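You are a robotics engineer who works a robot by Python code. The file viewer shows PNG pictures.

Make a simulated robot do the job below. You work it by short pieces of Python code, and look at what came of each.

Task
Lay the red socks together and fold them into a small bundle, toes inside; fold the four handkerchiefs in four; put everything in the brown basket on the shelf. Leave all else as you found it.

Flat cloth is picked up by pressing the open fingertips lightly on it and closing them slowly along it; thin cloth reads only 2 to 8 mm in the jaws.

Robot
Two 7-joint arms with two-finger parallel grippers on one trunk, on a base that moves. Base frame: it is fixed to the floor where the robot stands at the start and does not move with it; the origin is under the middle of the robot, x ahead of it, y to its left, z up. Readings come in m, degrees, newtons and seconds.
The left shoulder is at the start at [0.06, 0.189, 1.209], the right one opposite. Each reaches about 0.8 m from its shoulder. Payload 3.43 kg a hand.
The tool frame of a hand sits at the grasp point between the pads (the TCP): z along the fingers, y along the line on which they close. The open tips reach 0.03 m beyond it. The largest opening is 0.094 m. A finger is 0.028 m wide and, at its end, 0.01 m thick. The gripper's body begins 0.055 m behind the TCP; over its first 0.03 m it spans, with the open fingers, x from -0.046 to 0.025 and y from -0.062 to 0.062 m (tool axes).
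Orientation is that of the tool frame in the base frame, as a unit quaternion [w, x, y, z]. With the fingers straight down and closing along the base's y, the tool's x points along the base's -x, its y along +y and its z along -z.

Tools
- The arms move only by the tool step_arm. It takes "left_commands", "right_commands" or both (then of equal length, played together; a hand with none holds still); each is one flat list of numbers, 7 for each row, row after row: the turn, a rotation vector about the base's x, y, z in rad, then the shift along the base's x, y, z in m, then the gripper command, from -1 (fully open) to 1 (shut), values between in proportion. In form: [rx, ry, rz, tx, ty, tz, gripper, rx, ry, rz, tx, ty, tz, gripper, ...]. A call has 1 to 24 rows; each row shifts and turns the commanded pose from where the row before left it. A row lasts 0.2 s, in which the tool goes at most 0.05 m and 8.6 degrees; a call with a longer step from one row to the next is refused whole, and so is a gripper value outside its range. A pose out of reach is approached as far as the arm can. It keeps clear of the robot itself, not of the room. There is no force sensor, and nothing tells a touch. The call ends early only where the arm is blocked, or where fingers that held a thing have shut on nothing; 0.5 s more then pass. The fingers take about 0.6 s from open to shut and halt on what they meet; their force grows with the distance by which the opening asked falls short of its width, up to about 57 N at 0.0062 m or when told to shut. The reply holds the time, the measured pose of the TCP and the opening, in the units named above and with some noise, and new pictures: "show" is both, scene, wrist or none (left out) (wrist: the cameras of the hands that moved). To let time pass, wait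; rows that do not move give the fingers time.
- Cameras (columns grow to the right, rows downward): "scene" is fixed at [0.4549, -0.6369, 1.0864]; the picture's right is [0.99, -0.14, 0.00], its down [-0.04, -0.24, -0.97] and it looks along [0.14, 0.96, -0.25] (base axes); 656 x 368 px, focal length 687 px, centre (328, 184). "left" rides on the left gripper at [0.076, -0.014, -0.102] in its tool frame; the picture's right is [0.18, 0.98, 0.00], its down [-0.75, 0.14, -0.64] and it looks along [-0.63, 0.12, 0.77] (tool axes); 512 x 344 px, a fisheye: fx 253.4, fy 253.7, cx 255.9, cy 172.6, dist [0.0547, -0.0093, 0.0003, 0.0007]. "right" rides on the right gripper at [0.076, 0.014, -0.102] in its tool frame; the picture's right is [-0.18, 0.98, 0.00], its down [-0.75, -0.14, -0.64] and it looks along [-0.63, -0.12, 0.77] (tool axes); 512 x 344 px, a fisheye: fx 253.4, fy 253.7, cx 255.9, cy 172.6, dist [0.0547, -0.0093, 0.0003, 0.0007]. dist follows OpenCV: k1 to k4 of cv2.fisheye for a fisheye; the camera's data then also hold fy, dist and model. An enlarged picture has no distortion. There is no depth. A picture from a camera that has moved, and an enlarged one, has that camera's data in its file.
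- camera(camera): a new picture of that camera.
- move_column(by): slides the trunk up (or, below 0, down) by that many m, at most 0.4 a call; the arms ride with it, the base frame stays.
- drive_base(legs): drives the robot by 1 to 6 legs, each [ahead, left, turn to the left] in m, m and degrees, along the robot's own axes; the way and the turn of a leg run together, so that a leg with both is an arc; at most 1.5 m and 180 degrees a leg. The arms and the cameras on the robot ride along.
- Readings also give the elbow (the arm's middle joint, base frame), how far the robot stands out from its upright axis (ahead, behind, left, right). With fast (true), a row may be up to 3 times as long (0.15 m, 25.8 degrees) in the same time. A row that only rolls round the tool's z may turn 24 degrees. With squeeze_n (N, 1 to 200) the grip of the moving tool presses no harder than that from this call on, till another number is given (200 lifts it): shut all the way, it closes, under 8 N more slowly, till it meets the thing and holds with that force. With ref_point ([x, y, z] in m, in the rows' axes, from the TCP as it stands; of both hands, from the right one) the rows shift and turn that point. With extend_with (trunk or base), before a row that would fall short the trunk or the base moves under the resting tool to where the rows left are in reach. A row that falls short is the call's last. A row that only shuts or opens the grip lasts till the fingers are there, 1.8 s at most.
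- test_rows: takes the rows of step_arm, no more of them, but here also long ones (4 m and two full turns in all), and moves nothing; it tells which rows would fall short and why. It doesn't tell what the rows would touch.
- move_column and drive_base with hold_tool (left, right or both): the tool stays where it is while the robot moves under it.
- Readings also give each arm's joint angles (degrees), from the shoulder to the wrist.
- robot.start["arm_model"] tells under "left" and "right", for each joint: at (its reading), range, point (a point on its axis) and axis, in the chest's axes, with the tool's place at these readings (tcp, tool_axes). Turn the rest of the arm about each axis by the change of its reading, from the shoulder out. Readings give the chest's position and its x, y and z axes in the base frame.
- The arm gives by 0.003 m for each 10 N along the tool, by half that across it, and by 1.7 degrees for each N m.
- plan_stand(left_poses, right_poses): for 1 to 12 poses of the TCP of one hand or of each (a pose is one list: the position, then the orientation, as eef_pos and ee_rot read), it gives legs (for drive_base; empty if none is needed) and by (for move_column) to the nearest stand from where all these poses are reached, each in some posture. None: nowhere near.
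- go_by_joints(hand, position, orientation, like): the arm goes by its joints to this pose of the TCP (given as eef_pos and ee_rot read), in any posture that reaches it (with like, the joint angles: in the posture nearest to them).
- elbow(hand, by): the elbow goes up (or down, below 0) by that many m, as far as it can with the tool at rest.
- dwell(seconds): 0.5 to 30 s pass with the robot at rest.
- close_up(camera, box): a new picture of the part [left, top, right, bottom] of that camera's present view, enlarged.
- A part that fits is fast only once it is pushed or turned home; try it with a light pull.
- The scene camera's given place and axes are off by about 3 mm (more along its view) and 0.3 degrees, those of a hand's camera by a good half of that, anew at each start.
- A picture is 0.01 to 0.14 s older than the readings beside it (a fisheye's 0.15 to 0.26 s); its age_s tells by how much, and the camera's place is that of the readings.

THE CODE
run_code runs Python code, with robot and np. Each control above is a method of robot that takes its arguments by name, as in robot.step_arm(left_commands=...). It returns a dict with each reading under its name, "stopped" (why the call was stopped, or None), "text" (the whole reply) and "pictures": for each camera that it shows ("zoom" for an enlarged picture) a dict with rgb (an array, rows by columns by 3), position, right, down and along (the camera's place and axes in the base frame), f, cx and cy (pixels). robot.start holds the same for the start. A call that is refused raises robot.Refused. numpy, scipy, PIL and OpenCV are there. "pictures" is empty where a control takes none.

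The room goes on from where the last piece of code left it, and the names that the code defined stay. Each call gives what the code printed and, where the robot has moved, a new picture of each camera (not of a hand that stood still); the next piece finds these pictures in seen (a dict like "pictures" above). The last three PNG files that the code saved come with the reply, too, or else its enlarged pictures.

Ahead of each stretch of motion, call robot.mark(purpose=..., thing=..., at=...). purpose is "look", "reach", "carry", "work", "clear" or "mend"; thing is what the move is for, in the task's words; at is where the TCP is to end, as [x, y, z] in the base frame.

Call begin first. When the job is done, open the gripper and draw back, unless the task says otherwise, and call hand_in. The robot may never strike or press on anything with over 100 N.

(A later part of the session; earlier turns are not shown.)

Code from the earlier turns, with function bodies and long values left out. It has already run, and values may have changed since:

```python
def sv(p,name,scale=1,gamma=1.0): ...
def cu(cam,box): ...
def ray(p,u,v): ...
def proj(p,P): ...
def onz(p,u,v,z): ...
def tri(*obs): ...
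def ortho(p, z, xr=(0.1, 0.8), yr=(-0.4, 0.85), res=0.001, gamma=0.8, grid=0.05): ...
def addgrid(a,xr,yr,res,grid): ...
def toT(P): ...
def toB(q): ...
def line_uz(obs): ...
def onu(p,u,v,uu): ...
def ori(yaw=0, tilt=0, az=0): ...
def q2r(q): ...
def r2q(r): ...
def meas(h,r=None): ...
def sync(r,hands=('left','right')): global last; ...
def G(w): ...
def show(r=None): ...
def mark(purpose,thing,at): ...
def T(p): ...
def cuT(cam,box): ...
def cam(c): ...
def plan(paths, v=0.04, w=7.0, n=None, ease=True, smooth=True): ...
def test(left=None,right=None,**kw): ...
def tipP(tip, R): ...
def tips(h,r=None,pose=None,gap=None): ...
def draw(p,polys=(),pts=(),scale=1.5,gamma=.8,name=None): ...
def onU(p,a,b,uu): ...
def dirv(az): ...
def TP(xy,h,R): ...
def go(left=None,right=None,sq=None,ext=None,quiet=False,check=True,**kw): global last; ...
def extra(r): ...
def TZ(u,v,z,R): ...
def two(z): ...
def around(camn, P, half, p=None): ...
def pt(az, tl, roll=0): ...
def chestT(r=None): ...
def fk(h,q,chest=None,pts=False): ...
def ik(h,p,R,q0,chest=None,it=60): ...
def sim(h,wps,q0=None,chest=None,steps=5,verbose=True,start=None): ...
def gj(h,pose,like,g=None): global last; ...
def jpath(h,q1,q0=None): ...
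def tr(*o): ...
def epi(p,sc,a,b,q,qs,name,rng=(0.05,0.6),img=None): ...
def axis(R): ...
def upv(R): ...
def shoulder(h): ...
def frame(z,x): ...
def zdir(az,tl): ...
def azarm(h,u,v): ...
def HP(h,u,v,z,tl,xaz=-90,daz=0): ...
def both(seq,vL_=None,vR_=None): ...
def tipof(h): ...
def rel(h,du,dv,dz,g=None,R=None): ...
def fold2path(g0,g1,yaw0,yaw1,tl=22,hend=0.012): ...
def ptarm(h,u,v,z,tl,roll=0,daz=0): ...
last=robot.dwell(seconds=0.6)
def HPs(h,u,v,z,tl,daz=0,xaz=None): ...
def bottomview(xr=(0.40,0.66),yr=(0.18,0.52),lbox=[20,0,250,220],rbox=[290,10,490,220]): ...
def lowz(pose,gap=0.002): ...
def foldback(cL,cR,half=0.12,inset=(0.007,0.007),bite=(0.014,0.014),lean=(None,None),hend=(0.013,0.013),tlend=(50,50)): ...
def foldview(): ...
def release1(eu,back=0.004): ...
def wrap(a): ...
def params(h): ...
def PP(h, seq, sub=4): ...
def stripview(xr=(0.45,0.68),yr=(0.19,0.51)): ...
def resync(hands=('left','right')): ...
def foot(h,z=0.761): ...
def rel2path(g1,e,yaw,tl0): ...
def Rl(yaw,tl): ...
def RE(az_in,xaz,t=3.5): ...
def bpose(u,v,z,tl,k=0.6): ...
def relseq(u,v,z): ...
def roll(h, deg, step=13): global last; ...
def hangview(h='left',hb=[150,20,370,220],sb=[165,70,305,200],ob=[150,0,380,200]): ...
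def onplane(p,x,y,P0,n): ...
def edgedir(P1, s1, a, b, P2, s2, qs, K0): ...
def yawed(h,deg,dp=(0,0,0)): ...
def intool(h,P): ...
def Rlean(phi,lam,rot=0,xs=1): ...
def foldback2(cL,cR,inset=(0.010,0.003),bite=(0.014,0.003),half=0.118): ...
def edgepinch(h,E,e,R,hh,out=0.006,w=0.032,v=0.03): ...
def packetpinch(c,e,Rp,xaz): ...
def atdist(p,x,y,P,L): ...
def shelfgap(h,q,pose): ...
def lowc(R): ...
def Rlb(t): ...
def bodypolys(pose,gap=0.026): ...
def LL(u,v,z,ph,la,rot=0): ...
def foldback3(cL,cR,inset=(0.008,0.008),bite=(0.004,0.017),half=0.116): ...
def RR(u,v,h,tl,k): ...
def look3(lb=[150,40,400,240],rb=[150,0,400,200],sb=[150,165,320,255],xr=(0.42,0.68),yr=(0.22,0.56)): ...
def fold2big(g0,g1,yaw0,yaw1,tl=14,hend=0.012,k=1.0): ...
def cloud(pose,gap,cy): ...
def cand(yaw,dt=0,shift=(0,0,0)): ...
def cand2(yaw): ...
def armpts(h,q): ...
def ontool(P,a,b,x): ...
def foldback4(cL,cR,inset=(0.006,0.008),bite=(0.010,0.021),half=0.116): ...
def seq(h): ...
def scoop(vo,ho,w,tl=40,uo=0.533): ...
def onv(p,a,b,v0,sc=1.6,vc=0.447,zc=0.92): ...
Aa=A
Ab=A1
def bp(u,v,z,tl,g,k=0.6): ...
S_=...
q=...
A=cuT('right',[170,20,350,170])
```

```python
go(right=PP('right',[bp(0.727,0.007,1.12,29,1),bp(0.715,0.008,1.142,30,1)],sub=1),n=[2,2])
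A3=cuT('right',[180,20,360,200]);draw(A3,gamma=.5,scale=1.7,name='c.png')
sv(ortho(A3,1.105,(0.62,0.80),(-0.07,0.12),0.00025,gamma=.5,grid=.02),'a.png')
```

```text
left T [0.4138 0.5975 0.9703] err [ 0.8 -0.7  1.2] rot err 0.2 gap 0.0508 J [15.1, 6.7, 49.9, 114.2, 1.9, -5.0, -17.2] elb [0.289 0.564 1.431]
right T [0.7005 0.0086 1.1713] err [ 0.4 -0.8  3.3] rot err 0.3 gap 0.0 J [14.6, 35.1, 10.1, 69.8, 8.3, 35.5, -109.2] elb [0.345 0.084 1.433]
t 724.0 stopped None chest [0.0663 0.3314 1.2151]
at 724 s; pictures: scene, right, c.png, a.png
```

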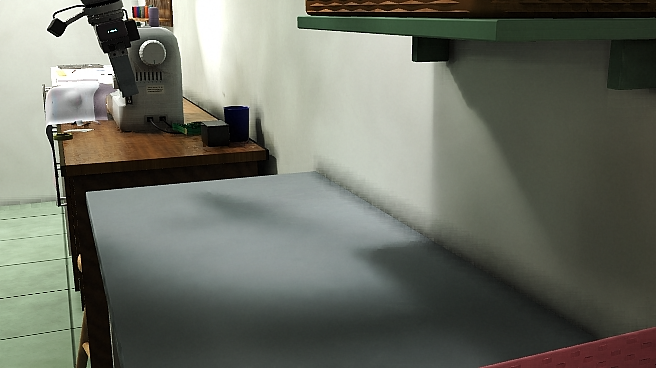

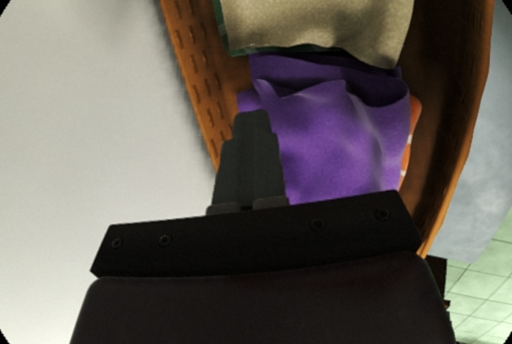

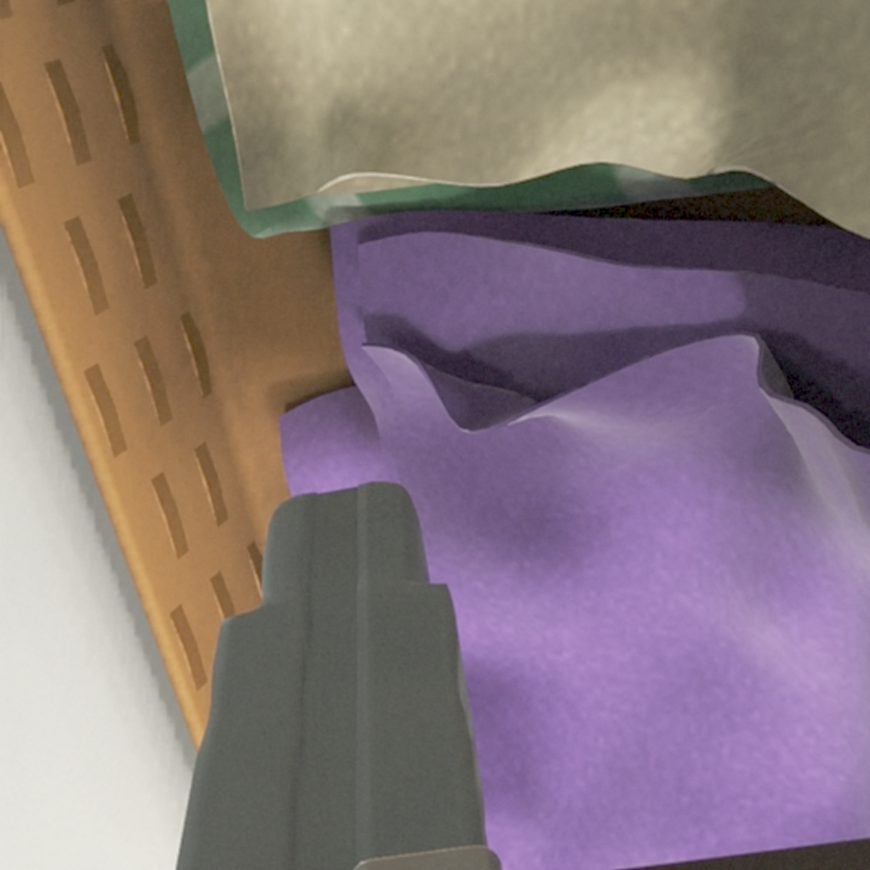

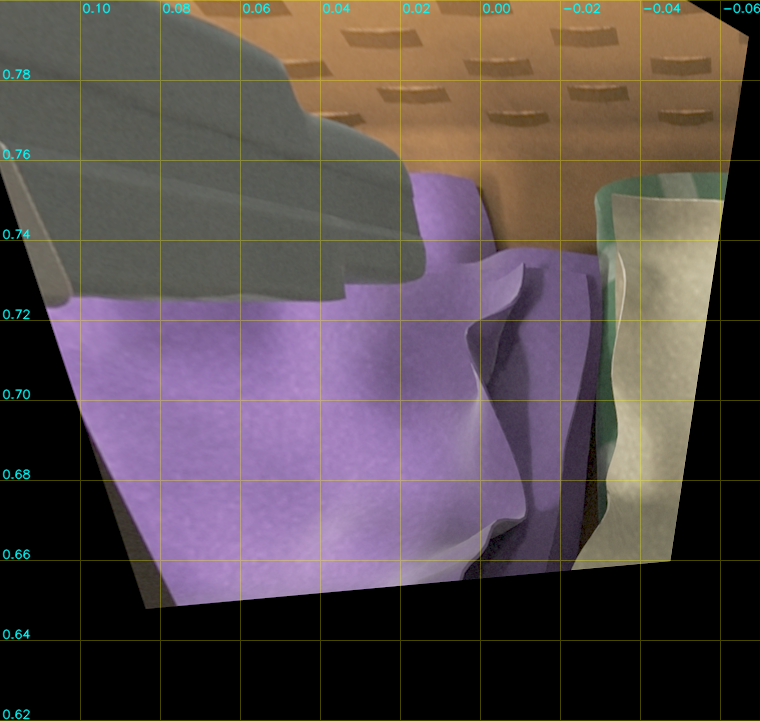

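```python
Rk=Rlean(29,-14,0,-1)
cs=np.array([Rk.apply([x,y,-0.003]) for x in(-.011,.011) for y in(-.008,.008)]);off=cs[cs[:,2].argmin()]+[0,0,-0.003];print(off)
def cp(u,v,z): return TZ(*(np.array([u,v,z-0.0027])-off),Rk)+(1,)
S_=[cp(0.709,-0.024,1.120),cp(0.711,-0.0265,1.0995),cp(0.722,-0.009,1.0985),cp(0.720,-0.008,1.118)]
q=np.array(last['right_joint angles'])
for w_ in S_:
    ok,q=sim('right',[w_],q0=q,verbose=False);p_,R__=w_[:2]
    bd=np.array([p_+R__.apply([x,y,z]) for x in(-.046,.025) for y in(-.062,.062) for z in(-.055,-.085)])
    print(ok,(w_[0]+0.03*axis(w_[1])).round(3),q.round(0),shelfgap('right',q,w_),'body low',bd[bd[:,2].argmin()].round(3))
mark('mend','purple handkerchief',(0.715,0.01,1.13))
go(right=S_[:3],n=[3,3,4])
A=cuT('right',[170,20,350,170]);draw(A,gamma=.5,scale=1.7,name='c.png')
sv(ortho(A,1.103,(0.62,0.80),(-0.07,0.09),0.00025,gamma=.5,grid=.02),'a.png')
```

```text
[-0.0071  0.0114 -0.0067]
True [ 0.716 -0.035  1.124] [ 14.  38.  11.  68. -13.  32. -91.] 0.094 body low [0.627 0.03  1.156]
True [ 0.718 -0.038  1.103] [ 14.  40.  12.  68. -14.  29. -90.] 0.074 body low [0.629 0.027 1.136]
True [ 0.729 -0.02   1.102] [ 12.  41.  11.  66. -16.  31. -87.] 0.073 body low [0.64  0.045 1.135]
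True [ 0.727 -0.019  1.122] [ 12.  40.  10.  66. -15.  33. -88.] 0.092 body low [0.638 0.046 1.154]
left T [0.414  0.5975 0.9702] err [ 1.  -0.6  1.1] rot err 0.2 gap 0.0508 J [15.1, 6.6, 49.9, 114.3, 1.8, -5.0, -17.2] elb [0.289 0.564 1.432]
right T [ 0.7155 -0.0139  1.1302] err [ 0.5 -0.8  2.3] rot err 0.3 gap 0.0 J [12.0, 40.6, 11.8, 66.3, -15.6, 31.0, -87.2] elb [0.369 0.09  1.405]
t 726.2 stopped None chest [0.0669 0.3315 1.2151]
at 726 s; pictures: scene, right, c.png, a.png
```

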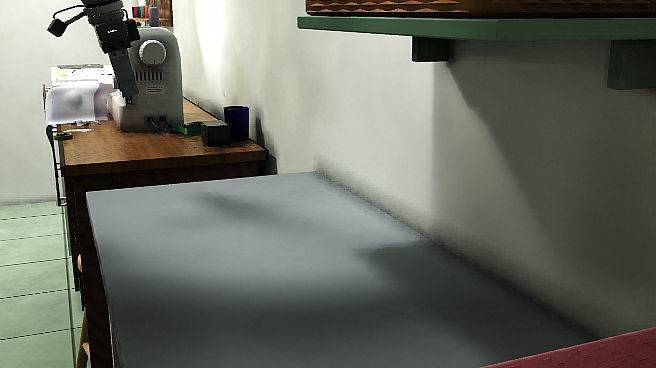

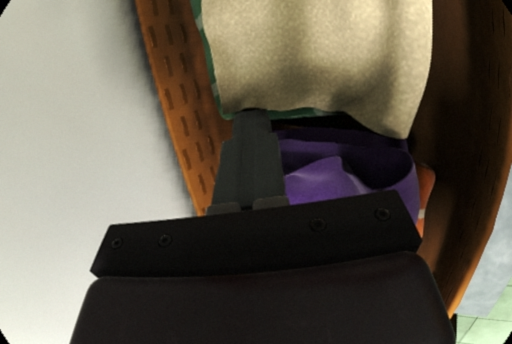

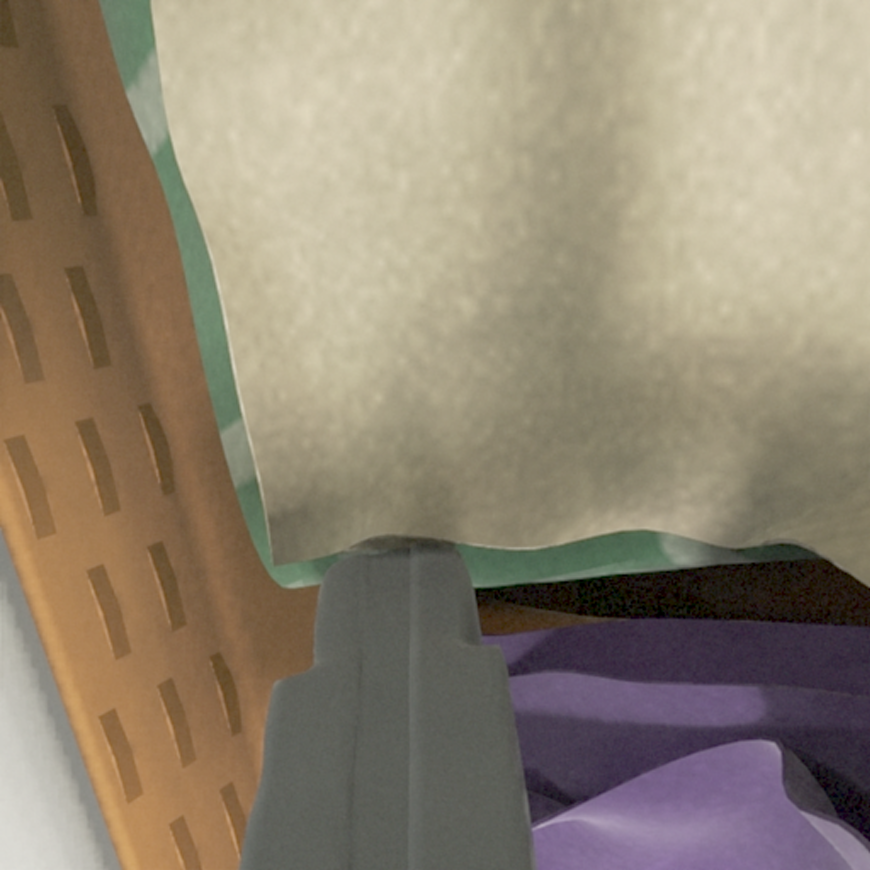

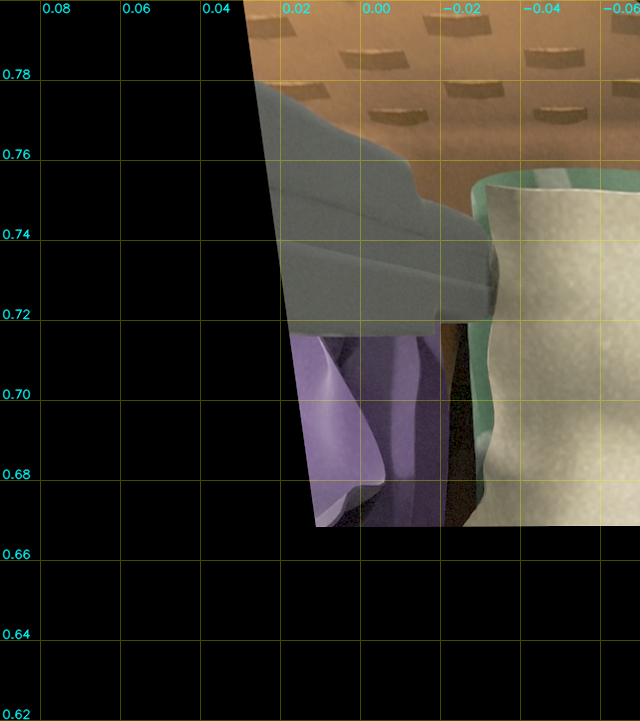

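```python
R_=[cp(0.720,-0.006,1.120)]+[HP('right',0.68,-0.025,1.17,30,-90,0)+(G(.03),),HP('right',0.615,-0.04,1.215,32,-90,0)+(-1,)]
mark('clear','purple handkerchief',(0.60,-0.035,1.245))
go(right=R_,n=[2,3,4])
A4=cuT('right',[195,75,335,215]);draw(A4,gamma=.5,scale=1.7,name='c.png')
Aw=cuT('right',[100,0,400,220])
sv(ortho(Aw,1.105,(0.58,0.82),(-0.22,0.16),0.0004,gamma=.5,grid=.02),'a.png')
```

```text
left T [0.414  0.5975 0.9705] err [ 1.  -0.6  1.4] rot err 0.2 gap 0.0508 J [15.1, 6.7, 49.9, 114.1, 1.9, -4.9, -17.3] elb [0.289 0.564 1.431]
right T [ 0.6013 -0.0353  1.2434] err [ 1.2 -0.8  3. ] rot err 0.3 gap 0.094 J [20.4, 13.5, 12.7, 87.9, 0.5, 33.8, -107.9] elb [0.253 0.094 1.497]
t 728.5 stopped None chest [0.0661 0.3317 1.2149]
at 728 s; pictures: scene, right, c.png, a.png
```

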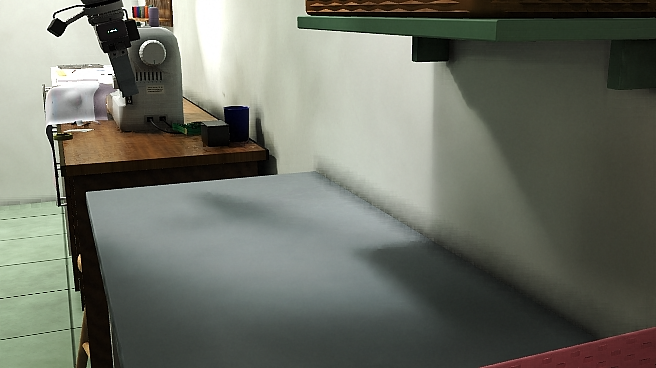

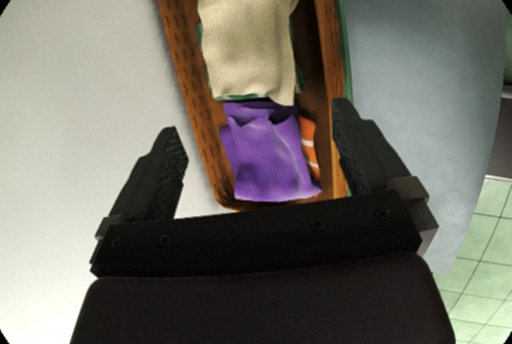

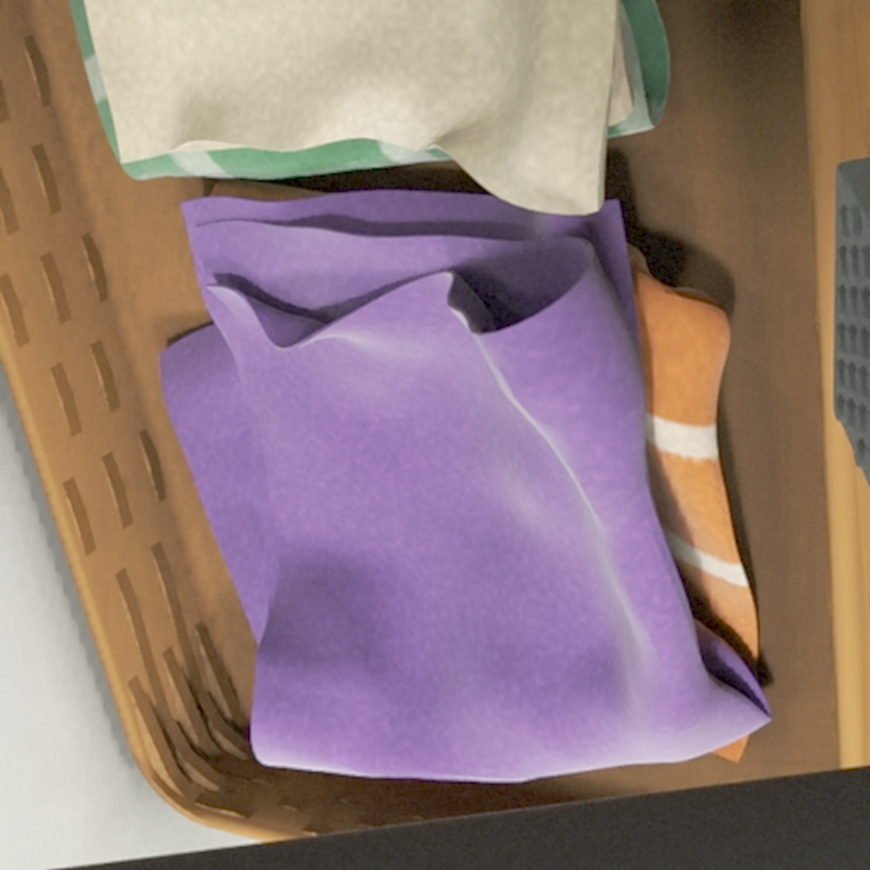

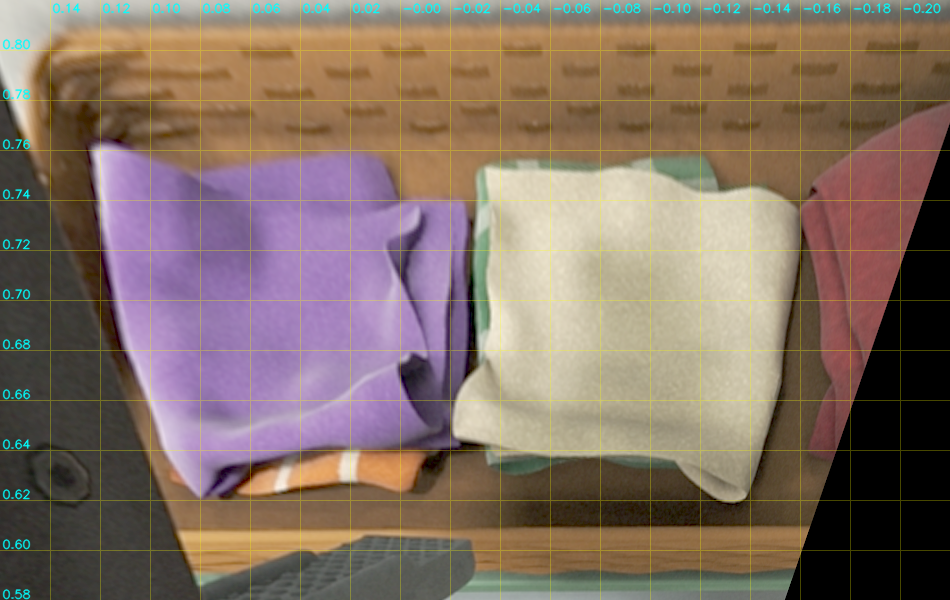

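```python
R_=PP('right',[(0.52,-0.13,1.235,38,-95,0,-1)],sub=2)
L_=[(None,None,-0.6),(None,None,-1)]
sim('right',R_)
mark('clear','brown basket',(0.505,-0.12,1.26))
go(right=R_,left=L_,v=0.03)
Aw=cuT('right',[90,0,340,250]);draw(Aw,gamma=.6,scale=1.7,name='c.png')
sv(ortho(Aw,1.105,(0.56,0.84),(-0.33,0.17),0.00045,gamma=.55,grid=.02),'a.png')
```

```text
right [ 0.552 -0.077  1.25 ] q [  27.    6.   15.   96.   -0.   28. -111.] err 0.0000 wrist [ 0.448 -0.023  1.417] elb [0.219 0.094 1.509]
right [ 0.505 -0.12   1.259] q [  34.    1.   16.  101.   -0.   24. -114.] err 0.0000 wrist [ 0.401 -0.048  1.42 ] elb [0.19  0.096 1.516]
left T [0.4137 0.5977 0.9703] err [ 0.7 -0.5  1.2] rot err 0.1 gap 0.0938 J [15.2, 6.7, 50.1, 113.9, 0.7, -4.8, -16.1] elb [0.289 0.564 1.431]
right T [ 0.5052 -0.1207  1.2616] err [ 0.4 -1.2  3. ] rot err 0.2 gap 0.094 J [34.7, 0.5, 15.9, 100.7, 1.0, 24.9, -115.1] elb [0.189 0.097 1.517]
t 730.5 stopped None chest [0.0655 0.3315 1.2149]
at 731 s; pictures: scene, right, left, c.png, a.png
```

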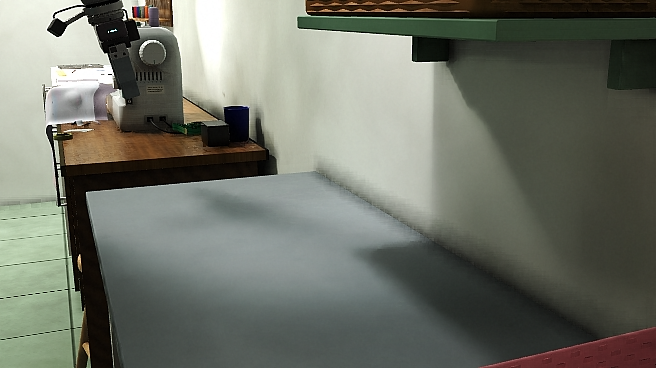

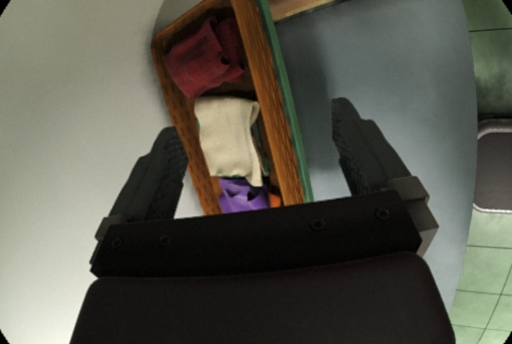

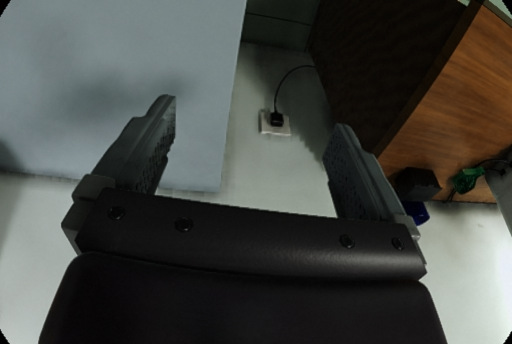

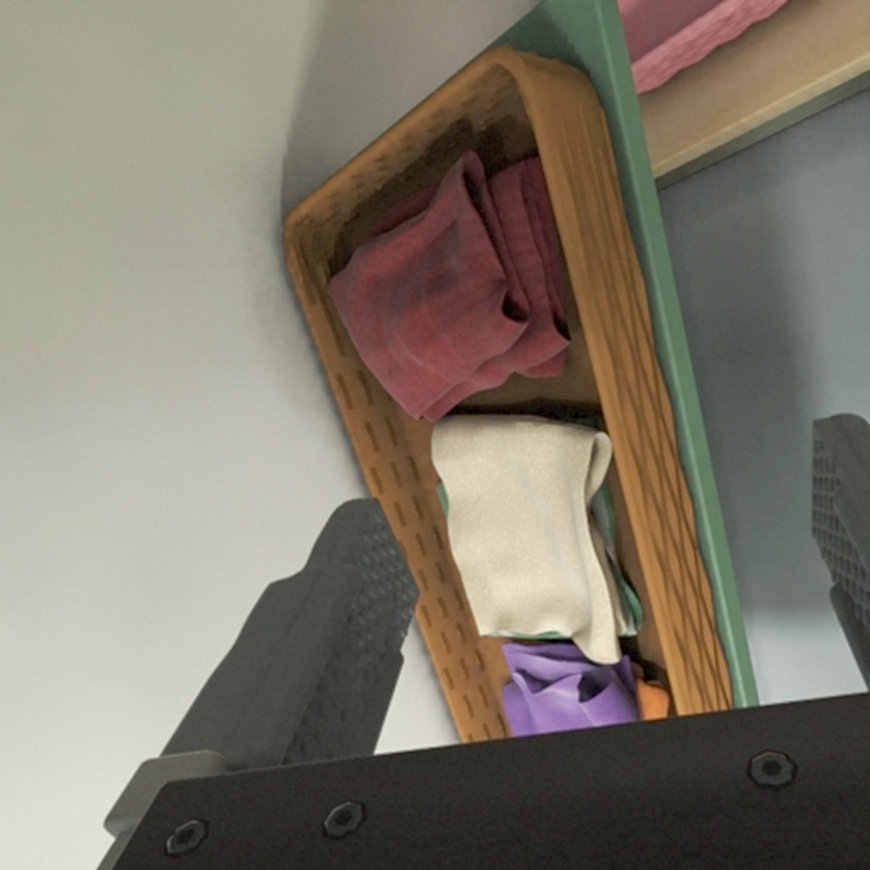

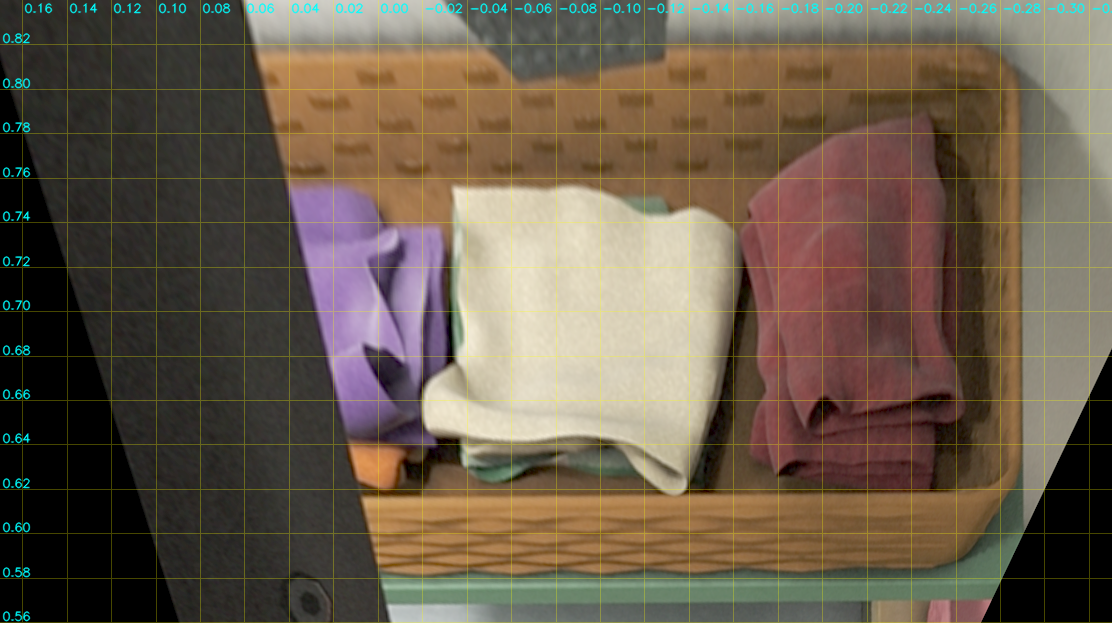

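Request:
hand_in()

```text
Handed in.
```

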